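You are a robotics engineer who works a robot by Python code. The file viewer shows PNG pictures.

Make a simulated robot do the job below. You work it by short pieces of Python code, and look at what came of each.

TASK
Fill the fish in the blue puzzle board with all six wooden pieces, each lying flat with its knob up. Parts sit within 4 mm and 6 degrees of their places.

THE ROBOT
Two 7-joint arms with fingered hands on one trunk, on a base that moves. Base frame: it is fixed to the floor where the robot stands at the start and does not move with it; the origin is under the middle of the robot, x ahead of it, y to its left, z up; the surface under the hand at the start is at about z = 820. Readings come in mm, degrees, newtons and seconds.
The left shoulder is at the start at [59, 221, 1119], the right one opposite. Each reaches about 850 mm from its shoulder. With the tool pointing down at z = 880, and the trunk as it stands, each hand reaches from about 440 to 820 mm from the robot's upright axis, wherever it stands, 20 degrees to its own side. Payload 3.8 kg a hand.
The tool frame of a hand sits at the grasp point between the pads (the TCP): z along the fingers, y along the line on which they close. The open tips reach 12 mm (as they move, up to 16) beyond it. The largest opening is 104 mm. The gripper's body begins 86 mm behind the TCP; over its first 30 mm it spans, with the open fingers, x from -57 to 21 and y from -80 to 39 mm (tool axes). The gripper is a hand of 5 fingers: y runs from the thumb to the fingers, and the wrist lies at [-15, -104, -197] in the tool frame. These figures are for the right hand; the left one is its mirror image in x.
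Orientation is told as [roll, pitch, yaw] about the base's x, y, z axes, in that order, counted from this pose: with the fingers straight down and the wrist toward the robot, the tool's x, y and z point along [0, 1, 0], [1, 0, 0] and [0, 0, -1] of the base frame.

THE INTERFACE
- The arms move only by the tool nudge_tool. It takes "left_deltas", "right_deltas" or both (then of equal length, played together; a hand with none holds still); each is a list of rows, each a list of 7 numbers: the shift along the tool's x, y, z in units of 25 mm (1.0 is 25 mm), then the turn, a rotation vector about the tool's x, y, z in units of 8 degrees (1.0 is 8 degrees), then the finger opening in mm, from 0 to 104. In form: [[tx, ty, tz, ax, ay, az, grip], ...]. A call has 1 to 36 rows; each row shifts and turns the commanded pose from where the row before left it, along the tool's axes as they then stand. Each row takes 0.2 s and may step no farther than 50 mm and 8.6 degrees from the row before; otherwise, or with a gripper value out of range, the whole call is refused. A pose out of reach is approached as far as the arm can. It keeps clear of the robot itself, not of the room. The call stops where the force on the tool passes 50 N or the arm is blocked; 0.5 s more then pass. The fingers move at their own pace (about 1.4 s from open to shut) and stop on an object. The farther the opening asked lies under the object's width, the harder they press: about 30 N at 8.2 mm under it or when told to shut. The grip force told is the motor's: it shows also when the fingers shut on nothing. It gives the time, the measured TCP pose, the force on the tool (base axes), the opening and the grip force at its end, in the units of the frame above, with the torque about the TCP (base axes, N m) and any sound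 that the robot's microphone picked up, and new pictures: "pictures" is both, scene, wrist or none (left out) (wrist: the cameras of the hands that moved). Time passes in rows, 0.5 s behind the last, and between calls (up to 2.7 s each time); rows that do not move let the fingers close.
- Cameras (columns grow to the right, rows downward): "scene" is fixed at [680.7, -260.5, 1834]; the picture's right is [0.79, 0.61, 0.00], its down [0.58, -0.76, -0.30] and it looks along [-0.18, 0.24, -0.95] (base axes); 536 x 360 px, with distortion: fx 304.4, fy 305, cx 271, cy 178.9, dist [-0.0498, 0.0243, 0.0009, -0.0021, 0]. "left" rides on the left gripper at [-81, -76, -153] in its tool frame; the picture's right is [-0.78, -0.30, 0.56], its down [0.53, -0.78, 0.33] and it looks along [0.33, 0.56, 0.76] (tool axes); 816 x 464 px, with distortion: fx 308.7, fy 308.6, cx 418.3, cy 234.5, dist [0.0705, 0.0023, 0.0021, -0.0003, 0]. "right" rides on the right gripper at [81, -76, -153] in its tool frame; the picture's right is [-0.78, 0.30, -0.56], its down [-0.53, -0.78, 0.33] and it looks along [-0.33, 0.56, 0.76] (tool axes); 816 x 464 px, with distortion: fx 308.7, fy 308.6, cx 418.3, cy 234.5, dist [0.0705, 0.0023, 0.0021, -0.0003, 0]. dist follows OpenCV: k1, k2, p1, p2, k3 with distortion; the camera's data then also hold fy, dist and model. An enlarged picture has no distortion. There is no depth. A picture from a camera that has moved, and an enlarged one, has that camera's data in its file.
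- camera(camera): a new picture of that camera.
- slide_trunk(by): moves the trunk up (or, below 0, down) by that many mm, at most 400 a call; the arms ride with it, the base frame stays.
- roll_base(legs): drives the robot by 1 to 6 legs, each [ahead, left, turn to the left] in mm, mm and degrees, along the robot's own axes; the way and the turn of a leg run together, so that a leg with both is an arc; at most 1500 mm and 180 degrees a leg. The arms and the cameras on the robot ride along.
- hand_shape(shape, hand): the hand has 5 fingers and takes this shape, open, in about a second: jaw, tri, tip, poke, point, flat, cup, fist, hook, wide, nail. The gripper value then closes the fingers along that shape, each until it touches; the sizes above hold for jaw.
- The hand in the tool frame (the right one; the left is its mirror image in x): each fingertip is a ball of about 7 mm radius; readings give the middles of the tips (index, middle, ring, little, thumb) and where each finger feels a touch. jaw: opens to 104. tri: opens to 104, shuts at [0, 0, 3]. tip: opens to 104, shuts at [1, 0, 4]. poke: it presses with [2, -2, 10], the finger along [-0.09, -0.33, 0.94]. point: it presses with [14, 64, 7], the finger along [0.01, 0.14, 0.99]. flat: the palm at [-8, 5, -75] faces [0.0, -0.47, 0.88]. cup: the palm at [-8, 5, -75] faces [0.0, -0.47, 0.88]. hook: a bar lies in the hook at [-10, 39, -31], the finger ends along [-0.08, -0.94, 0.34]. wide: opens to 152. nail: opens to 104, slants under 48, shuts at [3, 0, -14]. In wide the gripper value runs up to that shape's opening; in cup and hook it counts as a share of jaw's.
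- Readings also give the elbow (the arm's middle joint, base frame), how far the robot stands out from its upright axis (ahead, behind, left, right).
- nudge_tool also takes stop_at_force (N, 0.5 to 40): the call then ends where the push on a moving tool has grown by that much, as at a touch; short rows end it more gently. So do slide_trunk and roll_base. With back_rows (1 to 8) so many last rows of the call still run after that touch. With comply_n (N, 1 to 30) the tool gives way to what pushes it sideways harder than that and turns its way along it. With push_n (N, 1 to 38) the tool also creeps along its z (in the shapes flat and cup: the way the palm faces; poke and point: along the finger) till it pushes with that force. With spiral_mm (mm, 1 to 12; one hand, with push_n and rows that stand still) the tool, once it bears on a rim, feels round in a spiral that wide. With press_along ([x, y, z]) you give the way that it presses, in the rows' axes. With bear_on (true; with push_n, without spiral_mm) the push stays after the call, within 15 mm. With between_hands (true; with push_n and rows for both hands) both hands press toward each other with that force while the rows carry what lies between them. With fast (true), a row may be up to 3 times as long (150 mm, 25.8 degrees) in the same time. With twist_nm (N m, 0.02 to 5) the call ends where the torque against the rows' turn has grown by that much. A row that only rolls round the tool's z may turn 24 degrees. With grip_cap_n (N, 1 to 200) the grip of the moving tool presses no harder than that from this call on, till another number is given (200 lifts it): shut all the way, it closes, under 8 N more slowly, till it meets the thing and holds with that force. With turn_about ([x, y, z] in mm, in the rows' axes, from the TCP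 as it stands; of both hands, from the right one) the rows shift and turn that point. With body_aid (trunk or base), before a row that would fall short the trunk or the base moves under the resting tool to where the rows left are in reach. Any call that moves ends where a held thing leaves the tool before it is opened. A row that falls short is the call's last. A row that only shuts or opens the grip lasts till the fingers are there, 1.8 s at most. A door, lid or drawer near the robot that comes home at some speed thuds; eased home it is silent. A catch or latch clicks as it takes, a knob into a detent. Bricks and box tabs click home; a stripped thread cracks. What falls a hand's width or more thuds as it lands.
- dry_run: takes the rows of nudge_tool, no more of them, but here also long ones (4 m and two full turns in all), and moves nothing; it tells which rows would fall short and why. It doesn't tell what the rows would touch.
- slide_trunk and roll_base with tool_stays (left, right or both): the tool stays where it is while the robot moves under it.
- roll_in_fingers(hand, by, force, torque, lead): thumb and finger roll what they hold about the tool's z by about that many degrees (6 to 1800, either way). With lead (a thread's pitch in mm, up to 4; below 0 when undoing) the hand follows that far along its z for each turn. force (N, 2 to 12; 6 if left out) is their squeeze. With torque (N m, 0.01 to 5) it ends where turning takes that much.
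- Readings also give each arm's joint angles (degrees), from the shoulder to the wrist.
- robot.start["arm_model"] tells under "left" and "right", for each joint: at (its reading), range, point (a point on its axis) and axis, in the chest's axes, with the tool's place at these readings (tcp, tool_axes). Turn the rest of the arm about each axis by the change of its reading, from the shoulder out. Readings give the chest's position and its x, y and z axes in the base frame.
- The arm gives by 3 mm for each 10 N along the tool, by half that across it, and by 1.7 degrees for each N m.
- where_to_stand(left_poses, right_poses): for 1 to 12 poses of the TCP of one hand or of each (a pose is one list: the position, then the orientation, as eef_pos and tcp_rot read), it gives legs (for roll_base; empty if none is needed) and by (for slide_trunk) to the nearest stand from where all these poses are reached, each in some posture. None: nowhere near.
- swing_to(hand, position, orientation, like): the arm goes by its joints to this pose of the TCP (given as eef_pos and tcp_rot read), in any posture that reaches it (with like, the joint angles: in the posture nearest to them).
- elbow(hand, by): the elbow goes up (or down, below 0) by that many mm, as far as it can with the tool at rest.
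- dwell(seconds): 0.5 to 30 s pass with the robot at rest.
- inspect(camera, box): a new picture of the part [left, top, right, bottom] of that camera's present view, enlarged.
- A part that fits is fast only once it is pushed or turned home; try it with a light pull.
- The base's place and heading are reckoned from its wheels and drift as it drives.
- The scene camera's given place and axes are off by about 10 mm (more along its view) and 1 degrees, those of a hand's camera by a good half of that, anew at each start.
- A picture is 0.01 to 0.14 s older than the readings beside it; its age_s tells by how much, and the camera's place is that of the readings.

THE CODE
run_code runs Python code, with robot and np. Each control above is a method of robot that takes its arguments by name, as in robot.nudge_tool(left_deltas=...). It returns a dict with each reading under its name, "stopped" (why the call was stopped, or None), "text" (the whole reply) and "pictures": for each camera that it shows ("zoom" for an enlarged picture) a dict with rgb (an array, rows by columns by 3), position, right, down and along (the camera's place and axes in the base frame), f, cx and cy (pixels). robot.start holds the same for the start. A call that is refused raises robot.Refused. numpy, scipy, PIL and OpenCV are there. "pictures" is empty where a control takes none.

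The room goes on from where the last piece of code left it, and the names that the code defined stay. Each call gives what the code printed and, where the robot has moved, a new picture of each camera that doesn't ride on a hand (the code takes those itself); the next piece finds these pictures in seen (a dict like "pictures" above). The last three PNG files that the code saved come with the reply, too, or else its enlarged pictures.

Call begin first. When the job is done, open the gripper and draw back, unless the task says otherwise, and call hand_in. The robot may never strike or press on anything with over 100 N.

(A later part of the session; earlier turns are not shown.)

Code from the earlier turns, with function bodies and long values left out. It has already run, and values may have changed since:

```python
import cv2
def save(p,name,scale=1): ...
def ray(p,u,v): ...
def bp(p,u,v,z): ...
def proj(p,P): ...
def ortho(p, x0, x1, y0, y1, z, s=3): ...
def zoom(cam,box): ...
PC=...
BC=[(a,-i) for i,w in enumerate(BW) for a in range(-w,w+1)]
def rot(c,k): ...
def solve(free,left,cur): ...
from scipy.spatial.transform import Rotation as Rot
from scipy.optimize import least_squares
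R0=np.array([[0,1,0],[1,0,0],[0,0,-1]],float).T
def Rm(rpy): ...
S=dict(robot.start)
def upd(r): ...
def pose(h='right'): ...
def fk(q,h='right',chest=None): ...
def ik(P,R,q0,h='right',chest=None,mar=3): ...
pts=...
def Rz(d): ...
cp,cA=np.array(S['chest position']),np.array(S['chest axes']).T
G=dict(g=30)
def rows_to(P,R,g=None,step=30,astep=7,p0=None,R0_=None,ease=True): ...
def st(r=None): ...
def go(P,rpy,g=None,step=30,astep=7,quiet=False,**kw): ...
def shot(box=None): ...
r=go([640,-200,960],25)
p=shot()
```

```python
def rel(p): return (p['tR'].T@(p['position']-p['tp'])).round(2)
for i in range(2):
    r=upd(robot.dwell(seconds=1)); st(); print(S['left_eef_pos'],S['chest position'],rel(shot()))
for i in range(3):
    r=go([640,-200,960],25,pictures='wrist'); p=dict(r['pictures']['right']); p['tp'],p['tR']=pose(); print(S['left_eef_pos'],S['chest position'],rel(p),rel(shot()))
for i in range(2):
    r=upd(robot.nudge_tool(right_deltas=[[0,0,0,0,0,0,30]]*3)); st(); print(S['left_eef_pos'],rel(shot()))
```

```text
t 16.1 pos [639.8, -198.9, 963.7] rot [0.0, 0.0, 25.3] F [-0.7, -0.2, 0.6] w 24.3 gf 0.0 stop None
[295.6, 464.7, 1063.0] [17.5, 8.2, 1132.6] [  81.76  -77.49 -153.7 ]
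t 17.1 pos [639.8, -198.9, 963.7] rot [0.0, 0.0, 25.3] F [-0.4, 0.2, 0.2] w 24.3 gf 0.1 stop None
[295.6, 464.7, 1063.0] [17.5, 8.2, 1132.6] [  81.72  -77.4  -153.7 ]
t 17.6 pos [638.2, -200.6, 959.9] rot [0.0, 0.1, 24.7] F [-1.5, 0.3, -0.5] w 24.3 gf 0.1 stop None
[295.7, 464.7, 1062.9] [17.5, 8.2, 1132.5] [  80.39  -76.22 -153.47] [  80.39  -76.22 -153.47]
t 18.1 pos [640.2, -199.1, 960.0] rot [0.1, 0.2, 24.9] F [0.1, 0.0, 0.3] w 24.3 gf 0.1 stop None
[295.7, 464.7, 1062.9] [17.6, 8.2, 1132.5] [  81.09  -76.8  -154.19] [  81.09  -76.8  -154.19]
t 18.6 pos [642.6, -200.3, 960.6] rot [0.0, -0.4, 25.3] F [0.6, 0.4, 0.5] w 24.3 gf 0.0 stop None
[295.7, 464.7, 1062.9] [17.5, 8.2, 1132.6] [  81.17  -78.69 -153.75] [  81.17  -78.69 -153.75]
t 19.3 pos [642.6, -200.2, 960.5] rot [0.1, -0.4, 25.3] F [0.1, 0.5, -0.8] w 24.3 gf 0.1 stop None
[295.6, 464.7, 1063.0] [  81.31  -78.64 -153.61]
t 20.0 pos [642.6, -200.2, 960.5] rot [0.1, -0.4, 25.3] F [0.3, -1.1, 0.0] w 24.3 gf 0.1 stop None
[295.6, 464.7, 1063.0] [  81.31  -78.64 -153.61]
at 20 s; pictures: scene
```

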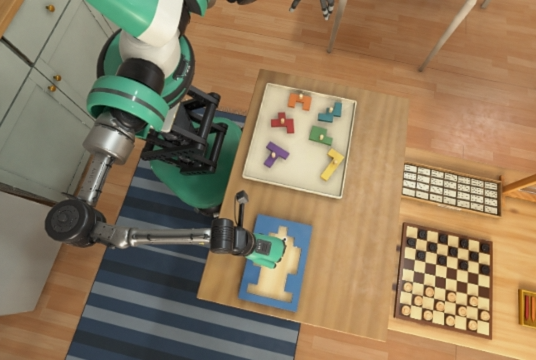

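```python
CMD=dict(p=pose()[0],R=pose()[1])
LOG=[]
def nud(rows,**kw):
    r=upd(robot.nudge_tool(right_deltas=rows,**kw))
    p,R=CMD['p'].copy(),CMD['R'].copy()
    for w in rows:
        p=p+R@np.array(w[:3])*25; R=R@Rot.from_rotvec(np.radians(np.array(w[3:6])*8)).as_matrix()
    CMD['p'],CMD['R']=p,R
    if r['stopped']: CMD['p'],CMD['R']=pose(); print('STOPPED',r['stopped'])
    return r
def go(P,rpy=None,g=None,step=30,astep=7,quiet=False,hold=0,**kw):
    if rpy is None: R=CMD['R']
    else:
        if np.isscalar(rpy): rpy=[0,0,rpy]
        R=Rm(rpy) if np.ndim(rpy)==1 else rpy
    if g is not None: G['g']=g
    rows=rows_to(P,R,step=step,astep=astep,p0=CMD['p'],R0_=CMD['R'])+[[0,0,0,0,0,0,G['g']]]*hold
    for i in range(0,len(rows),36):
        r=nud(rows[i:i+36],**kw)
        if r['stopped']: break
    if not quiet or r['stopped']: st()
    return r
def shot(box=None):
    r=robot.camera(camera='right') if box is None else robot.inspect(camera='right',box=[int(round(b)) for b in box])
    p=dict(r['pictures']['right' if box is None else 'zoom']); p['tp'],p['tR']=pose(); p['cp'],p['cR']=CMD['p'].copy(),CMD['R'].copy(); return p
def rpy(R): return Rot.from_matrix(R@R0.T).as_euler('xyz',degrees=True)
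views=[]
poses=[([700,-290,960],25),([700,-290,900],25),([690,-230,890],25),([730,-230,920],-10),([720,-220,890],-45),([690,-260,930],-45),([690,-290,930],0),([660,-290,920],60),([630,-250,900],60),([660,-220,880],60),([690,-290,990],25),([690,-260,930],[12,0,25]),([690,-260,930],[0,12,25])]
for P,y in poses:
    d=robot.dry_run(right_deltas=rows_to(P,Rm([0,0,y] if np.isscalar(y) else y),p0=CMD['p'],R0_=CMD['R']))
    if not d['text'].startswith('every'): print(P,y,d['text']); continue
    go(P,y,hold=3,quiet=True)
    p=shot(); views.append(p)
    print(P,y,(p['tp']-p['cp']).round(1),(rpy(p['tR'])-rpy(p['cR'])).round(2),(p['cR'].T@(p['position']-p['cp'])).round(1),(p['cR'].T@p['along']).round(4))
ims=[cv2.resize(v['rgb'],(408,232)) for v in views]
while len(ims)%4: ims.append(ims[0]*0)
save(np.vstack([np.hstack(ims[i:i+4]) for i in range(0,len(ims),4)]),'a.png')
```

```text
[700, -290, 960] 25 [-1.  -0.8 -0.2] [-0.3  0.  -0.2] [  82.   -78.2 -154. ] [-0.3396  0.5551  0.7593]
[700, -290, 900] 25 [-3.4 -1.5  0.8] [-0.3  0.1 -0.2] [  83.3  -80.3 -155.4] [-0.3398  0.554   0.7601]
[690, -230, 890] 25 [-1.4  0.2  2.3] [-0.3  0.  -0.2] [  83.1  -77.6 -154.6] [-0.3408  0.5531  0.7603]
[730, -230, 920] -10 [-0.5  0.3  1.6] [-0.3 -0.1 -0.2] [  82.2  -78.2 -154.4] [-0.3392  0.5564  0.7586]
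[720, -220, 890] -45 [-1.7 -0.1  1.1] [-0.  -0.4 -0. ] [  80.5  -79.1 -152. ] [-0.3355  0.5617  0.7564]
[690, -260, 930] -45 [ 0.4 -0.4  1.6] [-0.  -0.4  0. ] [  80.3  -78.6 -154.4] [-0.3352  0.5607  0.7572]
[690, -290, 930] 0 [-0.9 -0.2  0.5] [-0.5 -0.1 -0.2] [  81.5  -79.2 -153.3] [-0.3433  0.5553  0.7574]
[660, -290, 920] 60 [-2.5 -0.2  1.2] [-0.3  0.2 -0.3] [  84.   -76.7 -155.3] [-0.3418  0.5518  0.7607]
[630, -250, 900] 60 [-0.9 -1.3 -0.3] [-0.3  0.3 -0.4] [  82.8  -76.8 -153.8] [-0.3395  0.5512  0.7622]
[660, -220, 880] 60 [-1.5 -0.9  0.4] [-0.3  0.2 -0.4] [  82.5  -78.8 -153.1] [-0.3401  0.5515  0.7617]
[690, -290, 990] 25 [-1.2 -1.8  1.9] [-0.5 -0.1 -0.1] [  82.2  -79.  -154.2] [-0.3412  0.554   0.7594]
[690, -260, 930] [12, 0, 25] [-0.6  0.3  2.6] [-0.2 -0.2 -0.1] [  81.9  -79.4 -152.9] [-0.3377  0.5574  0.7586]
[690, -260, 930] [0, 12, 25] [ 0.2 -1.2  1.2] [-0.1  0.1 -0.3] [  81.5  -76.8 -154.3] [-0.337   0.5532  0.7618]
at 44 s; pictures: scene, a.png
```

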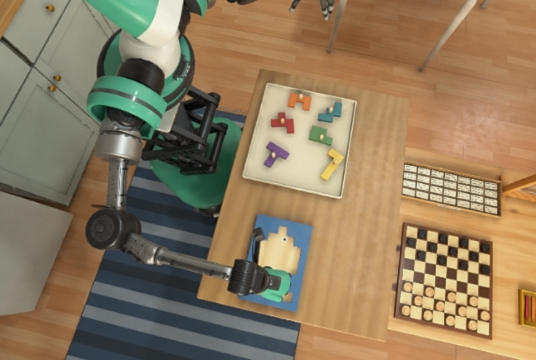

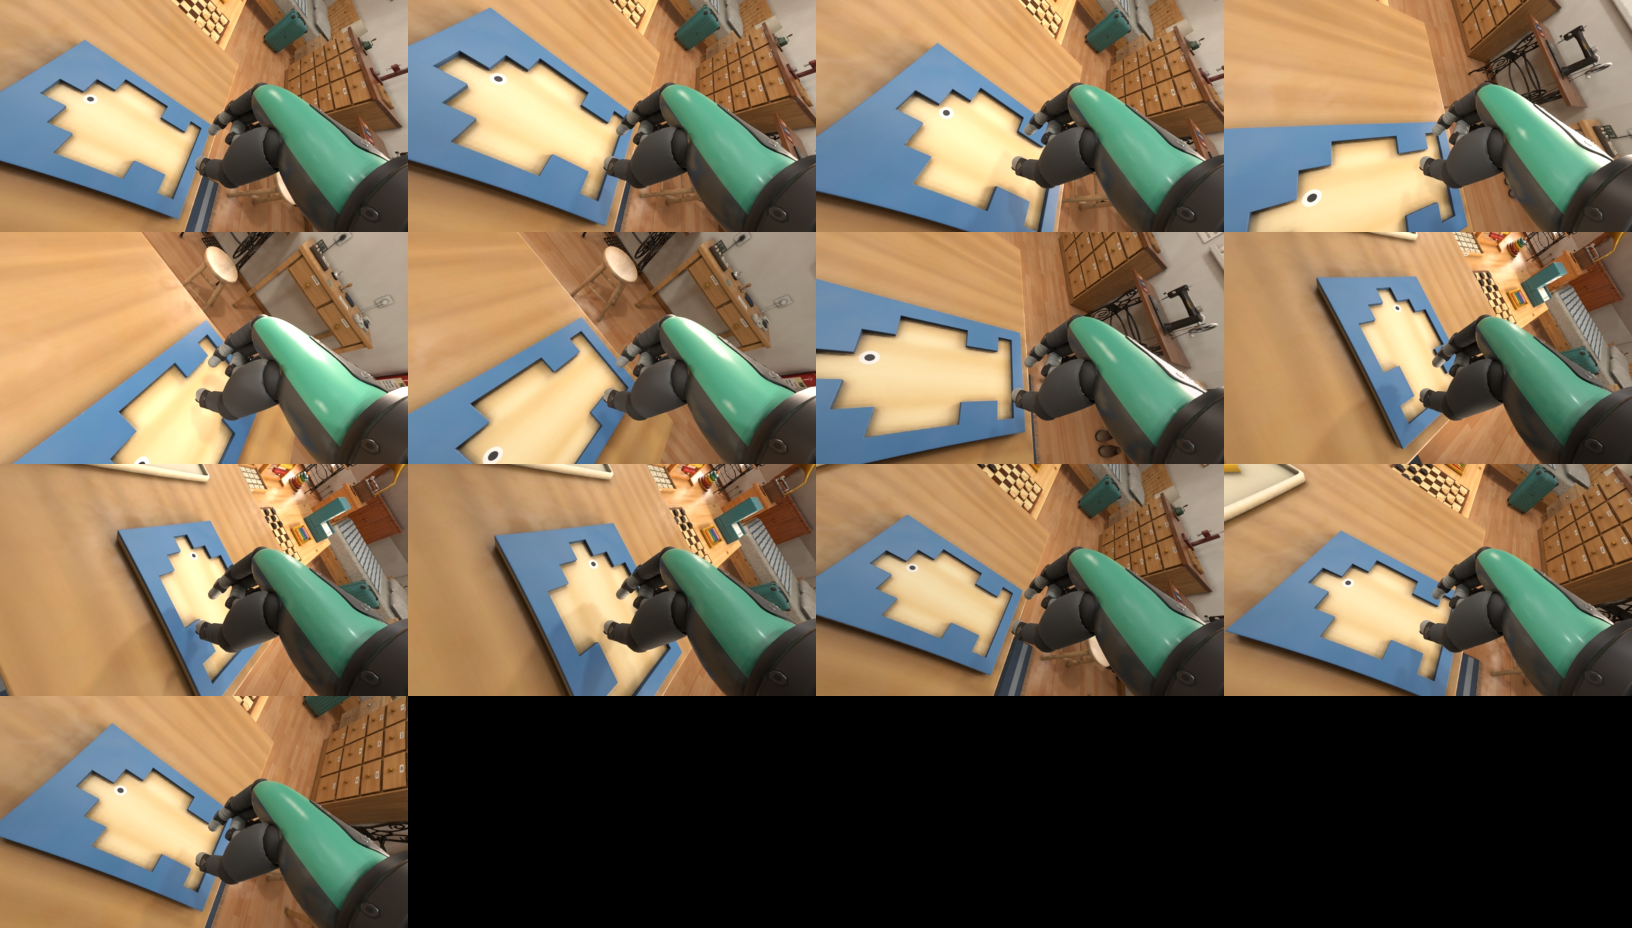

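```python
from scipy.ndimage import map_coordinates, gaussian_filter1d, gaussian_filter
def outline(cells,c,off):
    """CCW polygon of cells (cell size c), grown by off"""
    cs=set(cells); E={}
    for a,b in cs:
        if (a,b-1) not in cs: E[(a-.5,b-.5)]=(a+.5,b-.5)
        if (a+1,b) not in cs: E[(a+.5,b-.5)]=(a+.5,b+.5)
        if (a,b+1) not in cs: E[(a+.5,b+.5)]=(a-.5,b+.5)
        if (a-1,b) not in cs: E[(a-.5,b+.5)]=(a-.5,b-.5)
    s=min(E); L=[s]
    while E[L[-1]]!=s: L.append(E[L[-1]])
    L=np.array(L); out=[]
    for i in range(len(L)):
        d0=L[i]-L[i-1]; d1=L[(i+1)%len(L)]-L[i]
        if abs(d0@d1)<.5: out.append(L[i]*c+off*(np.array([d0[1],-d0[0]])+np.array([d1[1],-d1[0]])))
    return np.array(out)
def samples(poly,ds=3,m=2.5):
    P=[];N=[];I=[]
    for i in range(len(poly)):
        a,b=poly[i],poly[(i+1)%len(poly)]; l=np.linalg.norm(b-a); d=(b-a)/l
        for t in np.linspace(m,l-m,max(2,int(l/ds))): P.append(a+d*t); N.append([d[1],-d[0]]); I.append(i)
    return np.array(P),np.array(N),np.array(I)
def cam_with(p,pos,Rc):
    q=dict(p); q['position']=pos; q['right'],q['down'],q['along']=Rc.T; return q
def camR(p):
    M=np.stack([p['right'],p['down'],p['along']],1); u,_,vt=np.linalg.svd(M); return u@vt
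def prof(img,uv,n,w,ds=.25):
    s=np.arange(-w,w+1e-6,ds); t=np.stack([-n[:,1],n[:,0]],1)
    out=0
    for k in (-1,0,1):
        U=uv[:,None,:]+s[None,:,None]*n[:,None,:]+k*t[:,None,:]
        out=out+np.stack([map_coordinates(img[...,c],[U[...,1],U[...,0]],order=1,mode='nearest') for c in range(img.shape[2])],-1)
    return s,out/3
def imnormal(p,P,N):
    T=np.cross(N,[0,0,1.]); uv=proj(p,P); t=proj(p,P+T*.5)-uv; t/=np.linalg.norm(t,axis=1)[:,None]
    n=np.stack([t[:,1],-t[:,0]],1); sg=np.sign(((proj(p,P+N*.5)-uv)*n).sum(1)); return uv,n*sg[:,None]
def isblue(c):
    r,g,b=c[...,0],c[...,1],c[...,2]; return (b>r*1.35)&(b>g*1.12)&(b>80)&(g>r*1.1)
def find_edges(p,P,N,w,test):
    """N points out of the coloured top face. Returns edge pixel, normal, ok"""
    img=p['rgb'].astype(np.float32); uv,n=imnormal(p,P,N); H,W=img.shape[:2]
    s,c=prof(img,uv,n,w+4); cs=gaussian_filter1d(c,2.5,axis=1); gr=np.linalg.norm(np.gradient(cs,axis=1),axis=2)*4
    pos=np.zeros(len(P)); ok=np.zeros(len(P),bool); inside=test(cs); outc=np.zeros((len(P),3))
    fr=((P-p['position'])@p['along'])>30
    for i in range(len(P)):
        if not(fr[i] and 6<uv[i,0]<W-6 and 6<uv[i,1]<H-6): continue
        g=gr[i]; pk=[j for j in range(14,len(s)-14) if g[j]>=g[j-1] and g[j]>g[j+1] and g[j]>6 and inside[i,j-12] and g[j-14]<max(5,.25*g[j])]
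        if not pk: continue
        j=min(pk,key=lambda j:abs(s[j])); d=(g[j-1]-g[j+1])/(2*(g[j-1]-2*g[j]+g[j+1])+1e-9)
        pos[i]=s[j]+d*.25; ok[i]=True; outc[i]=cs[i,j+12]
    return uv+n*pos[:,None],n,ok,outc
C=28.; BRD=dict(x=633.,y=-128.,th=25.3,z=836.,c=28.,m=0.5,oa=91.,ob0=-228.,ob1=42.)
def board_pts(B,outer=True):
    P,N,I=samples(outline(BC,28.,0)); P=P*B['c']/28+N*B['m']; N=-N
    if outer:
        Po,No,Io=samples(np.array([[-91,-228],[91,-228],[91,42],[-91,42.]]),5,6)
        Po[Io==0,1]=B['ob0']; Po[Io==2,1]=B['ob1']; Po[Io==1,0]=B['oa']; Po[Io==3,0]=-B['oa']
        P=np.vstack([P,Po]); N=np.vstack([N,No])
    R=Rz(B['th']); return np.c_[P,np.zeros(len(P))]@R.T+[B['x'],B['y'],B['z']],np.c_[N,np.zeros(len(N))]@R.T
def draw(p,P,col=(255,0,0),img=None,sc=2):
    if img is None: img=cv2.resize(p['rgb'],None,fx=sc,fy=sc,interpolation=cv2.INTER_CUBIC)
    for u,v in (proj(p,P) if P.shape[1]==3 else P):
        if abs(u)<5000 and abs(v)<5000: cv2.circle(img,(int(round((u+.5)*sc-.5)),int(round((v+.5)*sc-.5))),1,col,-1)
    return img
P,N=board_pts(BRD)
save(draw(views[0],P),'a.png'); save(draw(views[7],P),'b.png')
```

```text
at 44 s; pictures: a.png, b.png
```

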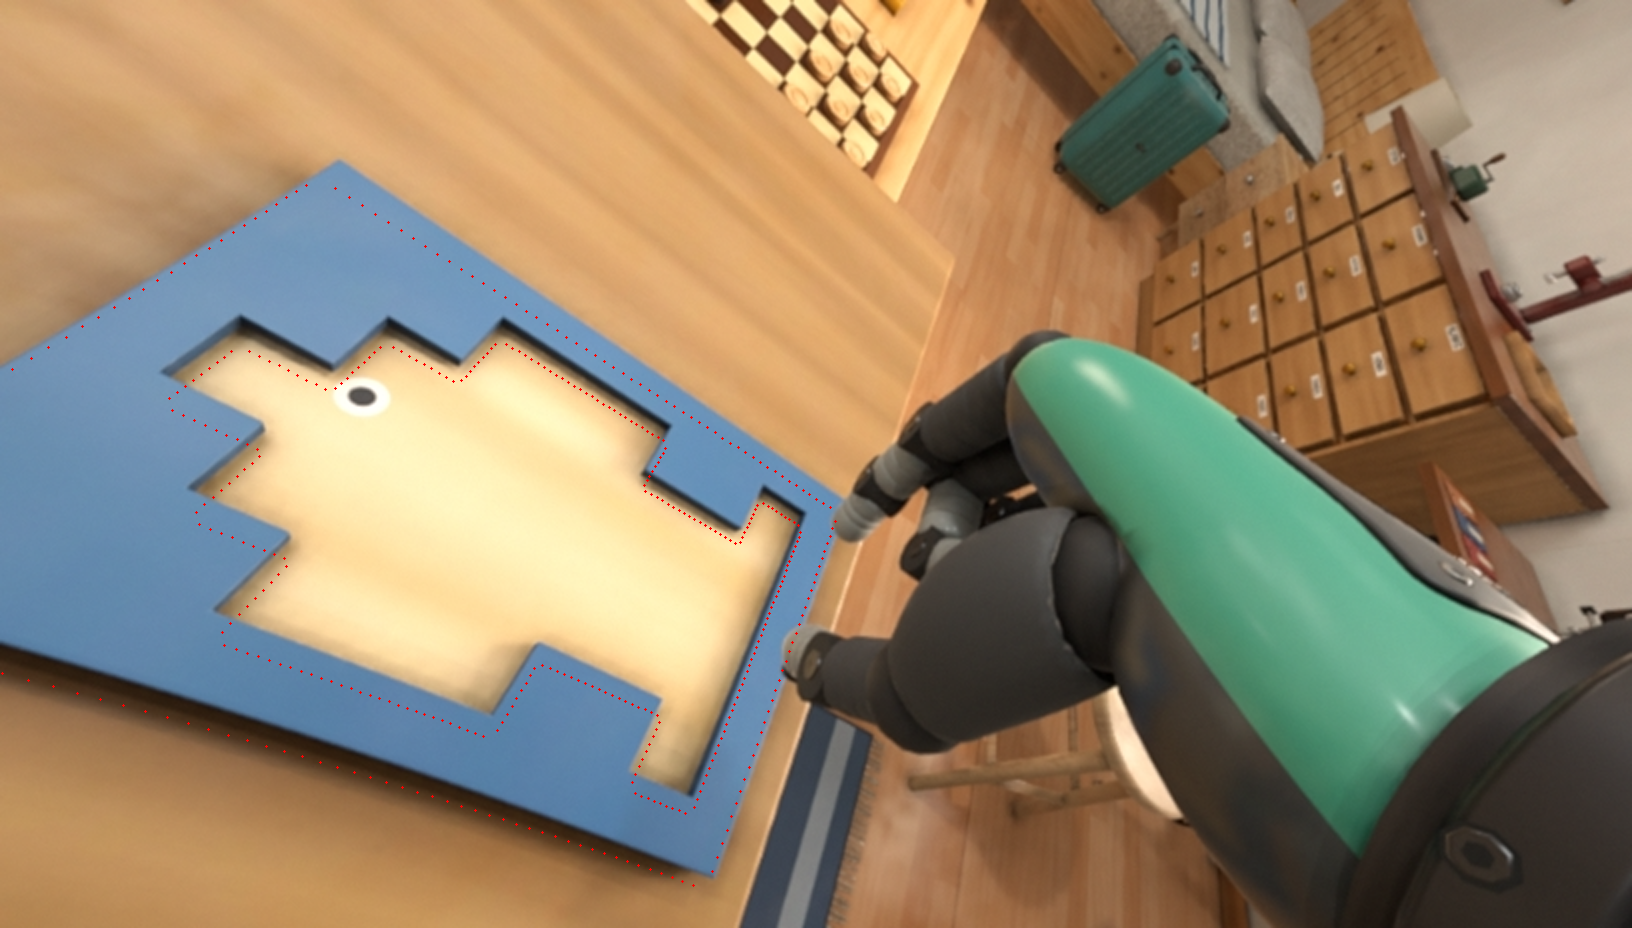

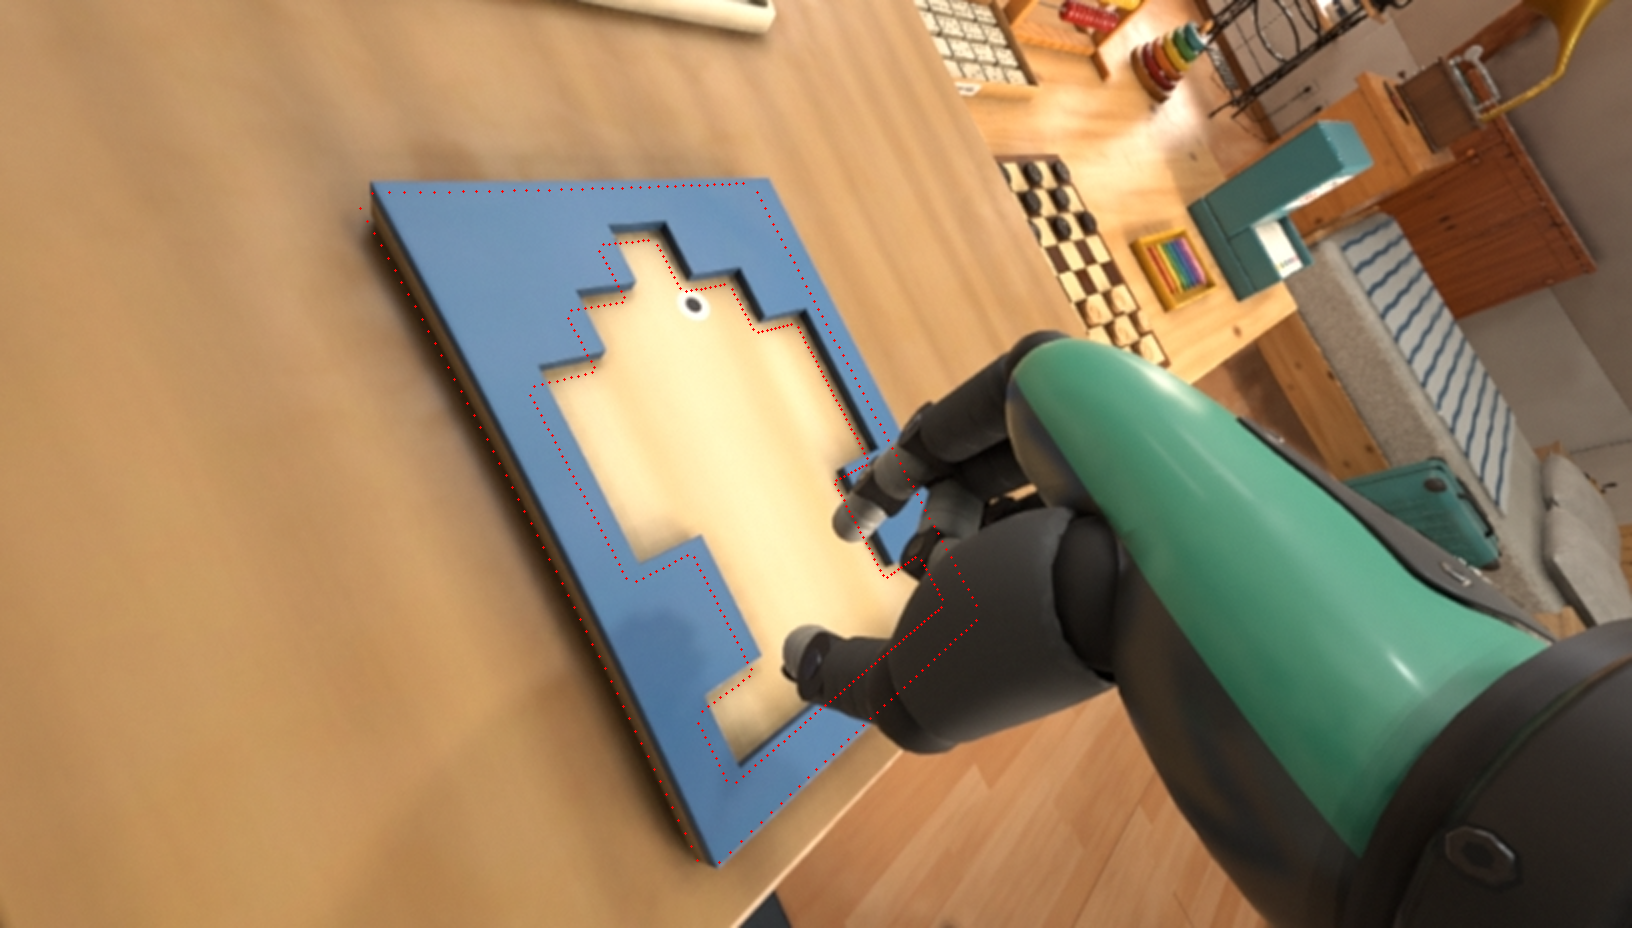

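```python
from matplotlib.path import Path as _P
```

```text
Traceback (most recent call last):
  File "code14", line 1, in <module>
    from matplotlib.path import Path as _P
ModuleNotFoundError: No module named 'matplotlib'
at 44 s; pictures: none, as the robot has not moved
```

```python
HM=np.zeros((464,816),np.uint8)
cv2.fillPoly(HM,[np.array([(386,312),(400,305),(440,312),(446,280),(410,272),(412,250),(445,205),(470,180),(520,158),(570,165),(816,300),(816,464),(640,464),(555,352),(460,385),(430,362),(388,358)])],1)
def unmasked(uv):
    u=np.clip(np.round(uv[:,0]).astype(int),0,815); v=np.clip(np.round(uv[:,1]).astype(int),0,463); return HM[v,u]==0
def corr(p,x):
    Rc=camR(p); return cam_with(p,p['position']+Rc@x[:3],Rc@Rot.from_rotvec(np.radians(x[3:6])).as_matrix())
keys=['x','y','th','z','c','m','oa','ob0','ob1']
BRD.update(x=638,y=-123,ob1=42,ob0=-228)
x=np.r_[np.zeros(6),[BRD[k] for k in keys]]
for w in (14,10,6,4,3):
    B=dict(zip(keys,x[6:])); P,N=board_pts(B); obs=[]
    for v in views:
        e,n,ok,_=find_edges(corr(v,x),P,N,w,isblue); ok&=unmasked(e); obs.append((e,n,ok))
    def f(x):
        P,N=board_pts(dict(zip(keys,x[6:])))
        return np.concatenate([((proj(corr(v,x),P[ok])-e[ok])*n[ok]).sum(1) for v,(e,n,ok) in zip(views,obs)])
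    s=least_squares(f,x,loss='soft_l1',f_scale=max(.7,w/6)); x=s.x
    print(w,len(s.fun),np.median(abs(s.fun)).round(2),x.round(2))
XC=x[:6].copy(); BRD=dict(zip(keys,x[6:]))
# free pose for each view
def pnp(v,B,x0=None,ws=(4,2.5),outer=True,mask=True):
    P,N=board_pts(B,outer); x=np.zeros(6) if x0 is None else x0
    for w in ws:
        e,n,ok,_=find_edges(corr(v,x),P,N,w,isblue)
        if mask and 'dist' in v: ok&=unmasked(e)
        s=least_squares(lambda x:((proj(corr(v,x),P[ok])-e[ok])*n[ok]).sum(1),x,loss='cauchy',f_scale=.3); x=s.x
    return x,s.fun,(e,n,ok)
for v in views:
    xv,res,_=pnp(v,BRD,XC); print((xv-XC).round(2),len(res),np.median(abs(res)).round(3))
```

```text
14 4096 0.72 [-4.6000e-01  4.3000e-01  1.5600e+00 -3.5000e-01  5.0000e-02 -1.0000e-02
  6.3695e+02 -1.2187e+02  2.4580e+01  8.3841e+02  2.8150e+01  6.7000e-01
  9.2650e+01 -2.3338e+02  3.6670e+01]
10 4137 0.7 [-6.2000e-01  6.4000e-01  1.8600e+00 -3.3000e-01  6.0000e-02 -0.0000e+00
  6.3696e+02 -1.2192e+02  2.4570e+01  8.3836e+02  2.8140e+01  6.4000e-01
  9.2570e+01 -2.3324e+02  3.6440e+01]
6 4132 0.66 [-6.7000e-01  5.5000e-01  1.8300e+00 -3.5000e-01  9.0000e-02  4.0000e-02
  6.3714e+02 -1.2181e+02  2.4510e+01  8.3837e+02  2.8150e+01  6.3000e-01
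  9.2590e+01 -2.3327e+02  3.6400e+01]
4 4131 0.64 [-7.7000e-01  4.8000e-01  1.8200e+00 -3.7000e-01  1.2000e-01  8.0000e-02
  6.3729e+02 -1.2174e+02  2.4460e+01  8.3834e+02  2.8150e+01  6.4000e-01
  9.2610e+01 -2.3328e+02  3.6380e+01]
3 4118 0.62 [-7.3000e-01  4.0000e-01  1.7000e+00 -3.8000e-01  1.1000e-01  9.0000e-02
  6.3730e+02 -1.2165e+02  2.4450e+01  8.3836e+02  2.8160e+01  6.4000e-01
  9.2650e+01 -2.3338e+02  3.6370e+01]
[-1.65  0.61 -1.26 -0.01  0.17  0.02] 413 0.067
[-0.37  0.52  0.84  0.01  0.19 -0.01] 368 0.085
[-0.99  0.79 -0.42  0.16  0.18  0.02] 293 0.084
[-0.21  0.75  0.04  0.1   0.06  0.03] 230 0.087
[-0.01 -0.09 -1.15 -0.04  0.08  0.09] 190 0.089
[-0.54  0.94  0.2   0.04 -0.02  0.03] 261 0.065
[-0.3  -0.72 -0.52  0.12  0.18  0.05] 352 0.105
[-2.3   0.94 -0.53  0.12  0.24  0.09] 326 0.129
[-1.46  1.21  0.37  0.06  0.34  0.03] 285 0.139
[-0.16 -0.64 -0.12  0.16  0.21 -0.01] 286 0.119
[-0.56  0.47 -0.34  0.12  0.15  0.06] 428 0.084
[ 0.35 -0.08 -0.27  0.2   0.28  0.02] 356 0.073
[-0.81  1.37 -0.8   0.21  0.2   0.11] 362 0.075
at 44 s; pictures: none, as the robot has not moved
```

```python
XV=[pnp(v,BRD,XC)[0] for v in views]
for it in range(2):
    P,N=board_pts(BRD); obs=[]
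    for v,xv in zip(views,XV):
        e,n,ok,_=find_edges(corr(v,xv),P,N,2.5,isblue); ok&=unmasked(e); obs.append((e,n,ok))
    k2=['m','oa','ob0','ob1']
    def f(x):
        B=dict(BRD); B.update(zip(k2,x[:4])); P,N=board_pts(B)
        return np.concatenate([((proj(corr(v,x[4+6*i:10+6*i]),P[ok])-e[ok])*n[ok]).sum(1) for i,(v,(e,n,ok)) in enumerate(zip(views,obs))])
    s=least_squares(f,np.r_[[BRD[k] for k in k2],np.ravel(XV)],loss='cauchy',f_scale=.3,max_nfev=15)
    BRD.update(zip(k2,s.x[:4])); XV=list(s.x[4:].reshape(-1,6)); print(s.x[:4].round(2),np.median(abs(s.fun)))
cams=[corr(v,xv) for v,xv in zip(views,XV)]
b0=np.array([BRD['x'],BRD['y'],BRD['z']])
Rc0=views[0]['tR'].T@camR(views[0])
def he(kp,kR,flat=False):
    def f(x):
        Rb=Rot.from_rotvec(np.radians(x[9:12])).as_matrix(); out=[]
        for c in cams:
            pw=b0+x[6:9]+Rb@(c['position']-b0)*x[12]; Rw=Rb@camR(c)
            pm=c[kp]+c[kR]@x[:3]; Rmm=c[kR]@Rc0@Rot.from_rotvec(np.radians(x[3:6])).as_matrix()
            # error at the TCP
            dR=Rot.from_matrix(Rw@Rmm.T)
            out.append(np.r_[pw-dR.apply(c[kR]@x[:3])-c[kp],np.degrees(dR.as_rotvec())*4])
        return np.ravel(out)
    s=least_squares(f,np.r_[81,-76,-153,np.zeros(9),1]); r=s.fun.reshape(-1,6).copy(); r[:,3:]/=4
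    cov=np.linalg.inv(s.jac.T@s.jac)*(s.fun**2).sum()/(len(s.fun)-13)
    print(kp,s.x.round(3)); print(' sd',np.sqrt(np.diag(cov)).round(3)); print(r.round(2)); return s.x
xa=he('cp','cR'); xb=he('tp','tR')
```

```text
[   0.65   92.64 -233.56   36.45] 0.08835470294257654
[   0.65   92.64 -233.56   36.45] 0.08835281932995252
cp [ 7.99960e+01 -7.80880e+01 -1.55622e+02 -1.12000e-01  2.50000e-02
 -2.46000e-01 -7.58000e-01 -7.91000e-01  5.40100e+00  2.90000e-01
  2.59000e-01  7.06000e-01  9.94000e-01]
 sd [0.522 0.546 1.817 0.127 0.087 0.161 0.637 0.581 1.747 0.06  0.06  0.203
 0.003]
[[-0.32  0.18 -0.3  -0.04  0.09  0.  ]
 [-1.09 -0.21  0.51 -0.04  0.11 -0.02]
 [-0.4   0.84  0.71  0.02  0.06 -0.03]
 [ 0.14  0.5   0.16  0.04  0.1   0.01]
 [-0.62  0.33 -0.57 -0.08 -0.09  0.  ]
 [ 0.09 -0.29 -0.34  0.04 -0.14  0.08]
 [ 0.87 -0.45  0.34 -0.25  0.02 -0.1 ]
 [-0.75  0.74  0.46  0.03 -0.15 -0.02]
 [ 0.71 -0.55 -0.98 -0.02 -0.09 -0.1 ]
 [-0.14 -0.43  0.07  0.05 -0.02 -0.  ]
 [ 0.55 -0.79 -0.07 -0.09  0.06  0.05]
 [ 0.86  0.37 -0.03  0.08 -0.08  0.14]
 [ 0.11 -0.25  0.05  0.21  0.07 -0.09]]
tp [ 7.99040e+01 -7.78270e+01 -1.54968e+02 -1.67000e-01  8.80000e-02
 -1.46000e-01 -6.20000e-01 -1.29100e+00  4.15800e+00  4.00000e-03
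  9.80000e-02  3.86000e-01  9.98000e-01]
 sd [0.593 0.621 2.064 0.144 0.098 0.183 0.724 0.66  1.985 0.068 0.068 0.23
 0.003]
[[-0.87  0.42  1.36 -0.05  0.08  0.01]
 [ 0.92  0.43  0.93 -0.01  0.01 -0.01]
 [-0.06  0.03 -0.74  0.01  0.05 -0.02]
 [-0.01 -0.18 -0.36  0.08  0.    0.02]
 [ 0.97  0.07 -0.79 -0.06  0.04 -0.19]
 [-0.88 -0.04 -0.78  0.06 -0.   -0.11]
 [ 0.48 -0.66  1.15 -0.03 -0.02 -0.09]
 [ 0.06 -0.04  0.44  0.05 -0.13  0.09]
 [ 0.09 -0.03  0.14  0.09 -0.12  0.11]
 [ 0.18 -0.44  0.35  0.08 -0.01  0.2 ]
 [ 0.07  0.64 -0.42  0.03  0.23 -0.04]
 [ 0.23 -0.72 -1.37 -0.1   0.02  0.05]
 [-1.19  0.52  0.08  0.08 -0.1  -0.01]]
at 44 s; pictures: none, as the robot has not moved
```

```python
xm=xb.copy()
MNT=dict(t=np.array([79.95,-77.9,-155.0]),R=Rc0@Rot.from_rotvec(np.radians([-.15,.06,-.19])).as_matrix())
sc_=28/BRD['c']
for k in ['c','m','oa','ob0','ob1']: BRD[k]*=sc_
def cam_from(p,tp,tR): return cam_with(p,tp+tR@MNT['t'],tR@MNT['R'])
def tool_from(c):
    R=camR(c)@MNT['R'].T; return c['position']-R@MNT['t'],R
# board pose in the frame of the readings
def fit_board(vs,B,ws=(8,4,2.5)):
    B=dict(B); ks=['x','y','th','z']
    for w in ws:
        P,N=board_pts(B); cs=[cam_from(v,v['tp'],v['tR']) for v in vs]; obs=[]
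        for c in cs:
            e,n,ok,_=find_edges(c,P,N,w,isblue)
            if 'dist' in c: ok&=unmasked(e)
            obs.append((e,n,ok))
        def f(x):
            P,N=board_pts({**B,**dict(zip(ks,x))}); return np.concatenate([((proj(c,P[ok])-e[ok])*n[ok]).sum(1) for c,(e,n,ok) in zip(cs,obs)])
        s=least_squares(f,[B[k] for k in ks],loss='soft_l1',f_scale=1); B.update(zip(ks,s.x))
    return B
BRD['z']+=4; BRD=fit_board(views,BRD); print({k:round(v,2) for k,v in BRD.items()})
def locate(v=None,**kw):
    v=shot() if v is None else v
    c=cam_from(v,v['tp'],v['tR']); x,res,_=pnp(c,BRD,ws=(6,3,2),**kw); c=corr(c,x); tp,tR=tool_from(c); return tp,tR,c,res
go([680,-240,885],25,hold=3)
def rep():
    tp,tR,c,res=locate(); print('cmd',CMD['p'].round(2),'vis-cmd',(tp-CMD['p']).round(2),(rpy(tR)-rpy(CMD['R'])).round(2),'read-vis',(pose()[0]-tp).round(2))
rep(); rep()
for d in [(0,0,0),(.5,0,0),(.5,0,0),(0,.5,0),(0,.5,0),(-1,-1,0),(0,0,-5),(0,0,-5),(0,0,10)]:
    go(CMD['p']+d,hold=2,quiet=True); rep()
```

```text
{'x': np.float64(636.54), 'y': np.float64(-123.37), 'th': np.float64(24.86), 'z': np.float64(842.77), 'c': np.float64(28.0), 'm': np.float64(0.64), 'oa': np.float64(92.1), 'ob0': np.float64(-232.2), 'ob1': np.float64(36.24)}
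t 45.4 pos [679.9, -241.3, 885.8] rot [-0.2, 0.3, 24.8] F [1.0, 0.4, -0.6] w 24.1 gf 0.1 stop None
cmd [ 680. -240.  885.] vis-cmd [ 0.99 -0.02  0.53] [-0.19  0.22 -0.25] read-vis [-1.09 -1.28  0.27]
cmd [ 680. -240.  885.] vis-cmd [ 0.98 -0.02  0.52] [-0.19  0.22 -0.25] read-vis [-1.08 -1.28  0.28]
cmd [ 680. -240.  885.] vis-cmd [ 0.71 -0.42  0.9 ] [-0.2   0.24 -0.25] read-vis [-0.81 -0.78 -0.1 ]
cmd [ 680.5 -240.   885. ] vis-cmd [ 0.42 -0.37  0.48] [-0.2   0.24 -0.24] read-vis [-0.82 -0.73 -0.08]
cmd [ 681. -240.  885.] vis-cmd [-0.09 -0.36  0.5 ] [-0.2   0.23 -0.24] read-vis [-0.81 -0.74 -0.1 ]
cmd [ 681.  -239.5  885. ] vis-cmd [-0.09 -0.9   0.54] [-0.21  0.23 -0.25] read-vis [-0.81 -0.8  -0.14]
cmd [ 681. -239.  885.] vis-cmd [0.33 0.12 0.03] [-0.21  0.26 -0.24] read-vis [-1.63  0.58 -0.43]
cmd [ 680. -240.  885.] vis-cmd [-0.2  -0.25  0.95] [-0.21  0.22 -0.27] read-vis [-1.   -0.95  0.75]
cmd [ 680. -240.  880.] vis-cmd [ 0.21 -0.06  0.6 ] [-0.2   0.26 -0.23] read-vis [-1.31  0.16  0.8 ]
cmd [ 680. -240.  875.] vis-cmd [0.57 0.15 0.39] [-0.18  0.2  -0.24] read-vis [-0.37  0.05 -0.19]
cmd [ 680. -240.  885.] vis-cmd [-0.07  0.72  0.82] [-0.23  0.21 -0.28] read-vis [-0.03  0.28  1.18]
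at 52 s; pictures: scene
```

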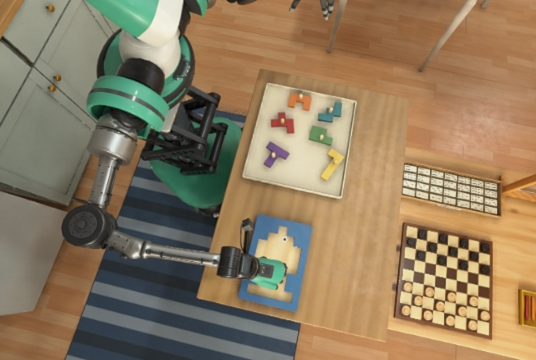

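```python
go([680,-240,950],25,quiet=True)
tv=[]
for P,y in [([560,20,950],25),([620,90,950],25),([560,170,950],25),([500,220,950],40),([500,120,930],40),([560,230,950],70),([470,260,940],70)]:
    d=robot.dry_run(right_deltas=rows_to(P,Rm([0,0,y]),p0=CMD['p'],R0_=CMD['R']))
    if not d['text'].startswith('every'): print(P,y,d['text']); continue
    go(P,y,hold=3,quiet=True); p=shot(); tv.append(p); print(P,y,(p['tp']-p['cp']).round(1),S['right_joint angles'],S['right_elbow'])
ims=[v['rgb'] for v in tv]
while len(ims)%2: ims.append(ims[0]*0)
save(np.vstack([np.hstack(ims[i:i+2]) for i in range(0,len(ims),2)]),'a.png')
```

```text
[560, 20, 950] 25 [-0.7 -0.1 -0.4] [69.6, 63.7, -52.4, 122.4, 54.8, -82.8, 51.9] [381.9, -341.5, 1058.4]
[620, 90, 950] 25 [-0.3 -0.8 -1. ] [75.5, 45.8, -55.8, 102.0, 48.9, -83.7, 46.2] [417.6, -257.9, 1041.1]
[560, 170, 950] 25 [-0.8 -0.6 -1.6] [78.2, 33.7, -60.8, 103.0, 43.2, -90.8, 56.7] [427.7, -196.2, 1038.1]
[500, 220, 950] 40 [ 0.1 -0.5 -1.2] [78.8, 28.4, -63.1, 105.3, 45.9, -87.7, 50.3] [429.7, -169.2, 1036.5]
[500, 120, 930] 40 [1.5 1.5 0.2] [71.4, 48.1, -58.9, 121.3, 49.7, -83.3, 49.0] [409.5, -273.3, 1030.0]
[560, 230, 950] 70 [ 1.2  1.3 -0.8] [80.2, 27.8, -58.9, 85.7, 66.7, -72.7, 4.9] [430.2, -165.9, 1041.9]
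[470, 260, 940] 70 [ 2.4 -1.5 -1.7] [78.4, 25.7, -63.1, 99.1, 59.6, -74.7, 20.7] [424.8, -155.5, 1033.6]
at 68 s; pictures: scene, a.png
```

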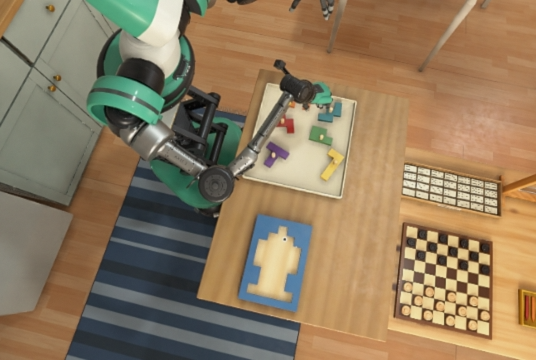

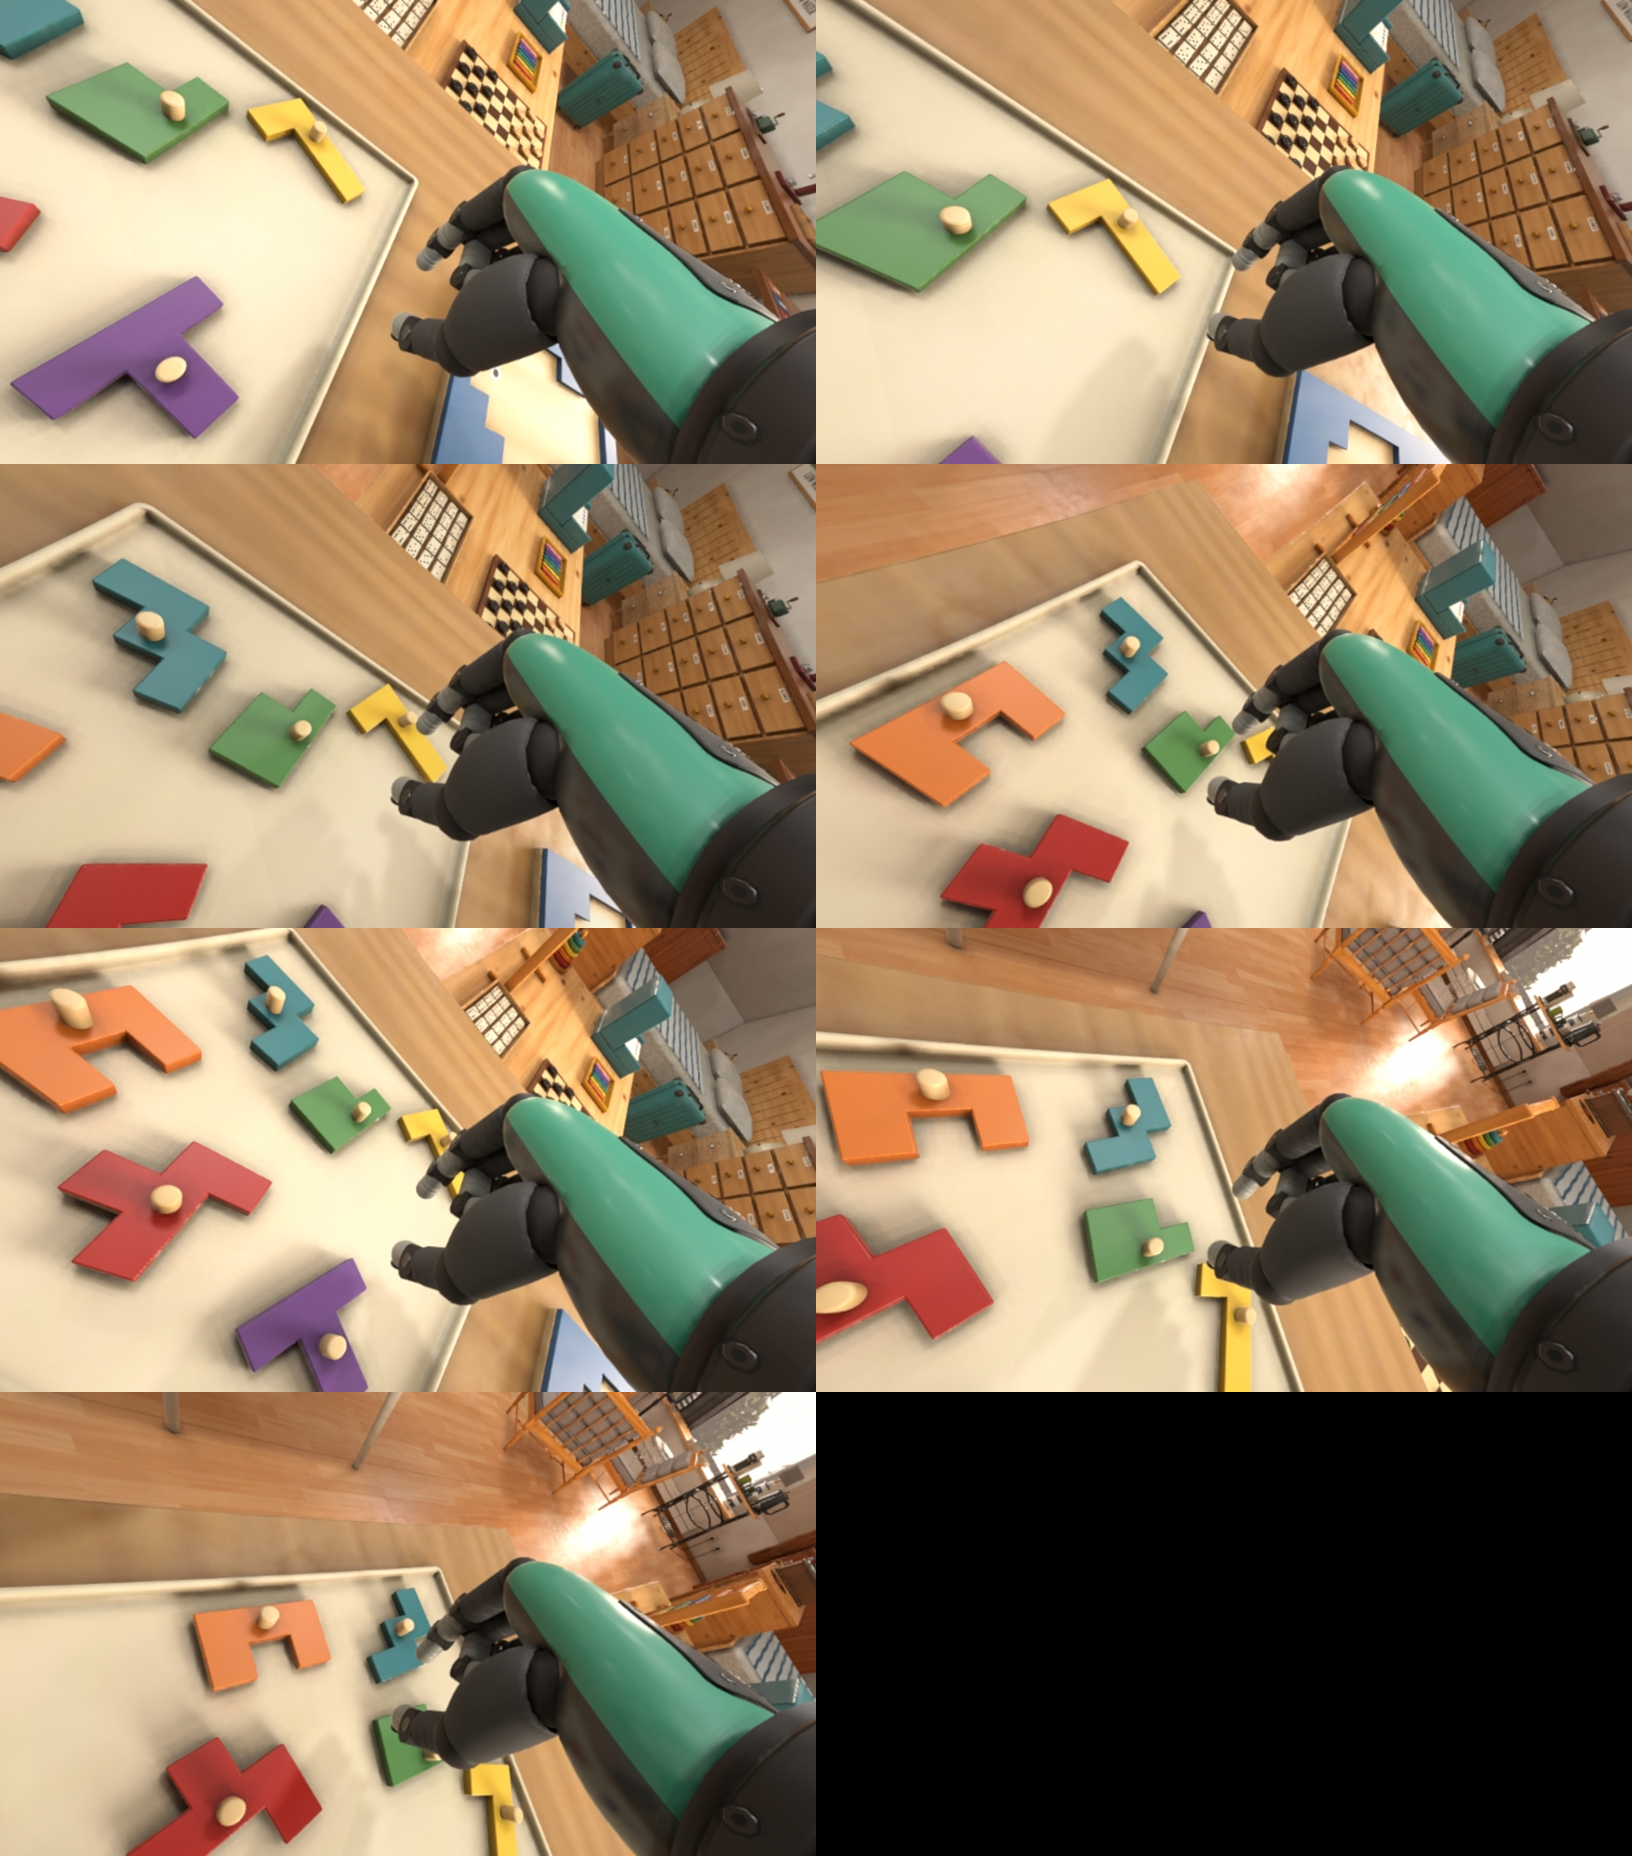

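```python
def hsv(c):
    h=cv2.cvtColor(np.ascontiguousarray(np.clip(c,0,255)/255,dtype=np.float32),cv2.COLOR_RGB2HSV); return h[...,0],h[...,1],h[...,2]
HUE=dict(L=(47,9,.55),P=(105,30,.3),T=(280,35,.28),U=(22,10,.56),F=(357,14,.5),W=(188,16,.3))
def ctest(n):
    h0,dh,s0=HUE[n]
    def t(c):
        h,s,v=hsv(c); return (abs((h-h0+180)%360-180)<dh)&(s>s0)&(v>.12)
    return t
PS=dict(off=-.6,h=12.,kr=6.5,kh=22.)
def inpoly(poly,Q):
    pl=poly.astype(np.float32); return np.array([cv2.pointPolygonTest(pl,(float(a),float(b)),True) for a,b in Q])
def sil(n,t,R,c,ps=PS,ds=2):
    """samples of the silhouette, in piece axes: xy at zero offset, normal, is_bottom.  t = top centre of the knob cell"""
    poly=outline(PC[n],28,ps['off']); Q,N,I=samples(poly,ds,2); o=R.T@(c['position']-t)
    bot=((o[:2]-Q)*N).sum(1)>0
    z=np.where(bot,-ps['h'],0); ok=np.ones(len(Q),bool); Qo=Q+N*1.2
    for zz in np.linspace(0,-ps['h'],4):
        X=o[:2]+(Qo-o[:2])*((zz-o[2])/(z-o[2]))[:,None]; ok&=inpoly(poly,X)<0
    for zz in np.linspace(0,ps['kh'],6):
        X=o[:2]+(Q-o[:2])*((zz-o[2])/(z-o[2]))[:,None]; ok&=np.linalg.norm(X,axis=1)>ps['kr']+2.5
    return (Q-N*ps['off'])[ok],N[ok],bot[ok]
def sil3(sm,t,R,ps=PS):
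    Q,N,b=sm; return np.c_[Q+N*ps['off'],-ps['h']*b]@R.T+t,np.c_[N,np.zeros(len(N))]@R.T
PP=dict(U=[382,312,25],W=[503,340,29],F=[390,194,40],P=[540,228,19],T=[445,70,-88],L=[630,180,-90]); ZT=838.
cs=[cam_from(v,v['tp'],v['tR']) for v in tv]
ims=[]
for c in [cs[0],cs[4]]:
    img=None
    for n,(x,y,th) in PP.items():
        t=np.array([x,y,ZT]); P,N=sil3(sil(n,t,Rz(th),c),t,Rz(th)); img=draw(c,P,(0,0,255),img)
    ims.append(img[:,:1000])
save(np.hstack(ims),'a.png')
```

```text
at 68 s; pictures: a.png
```

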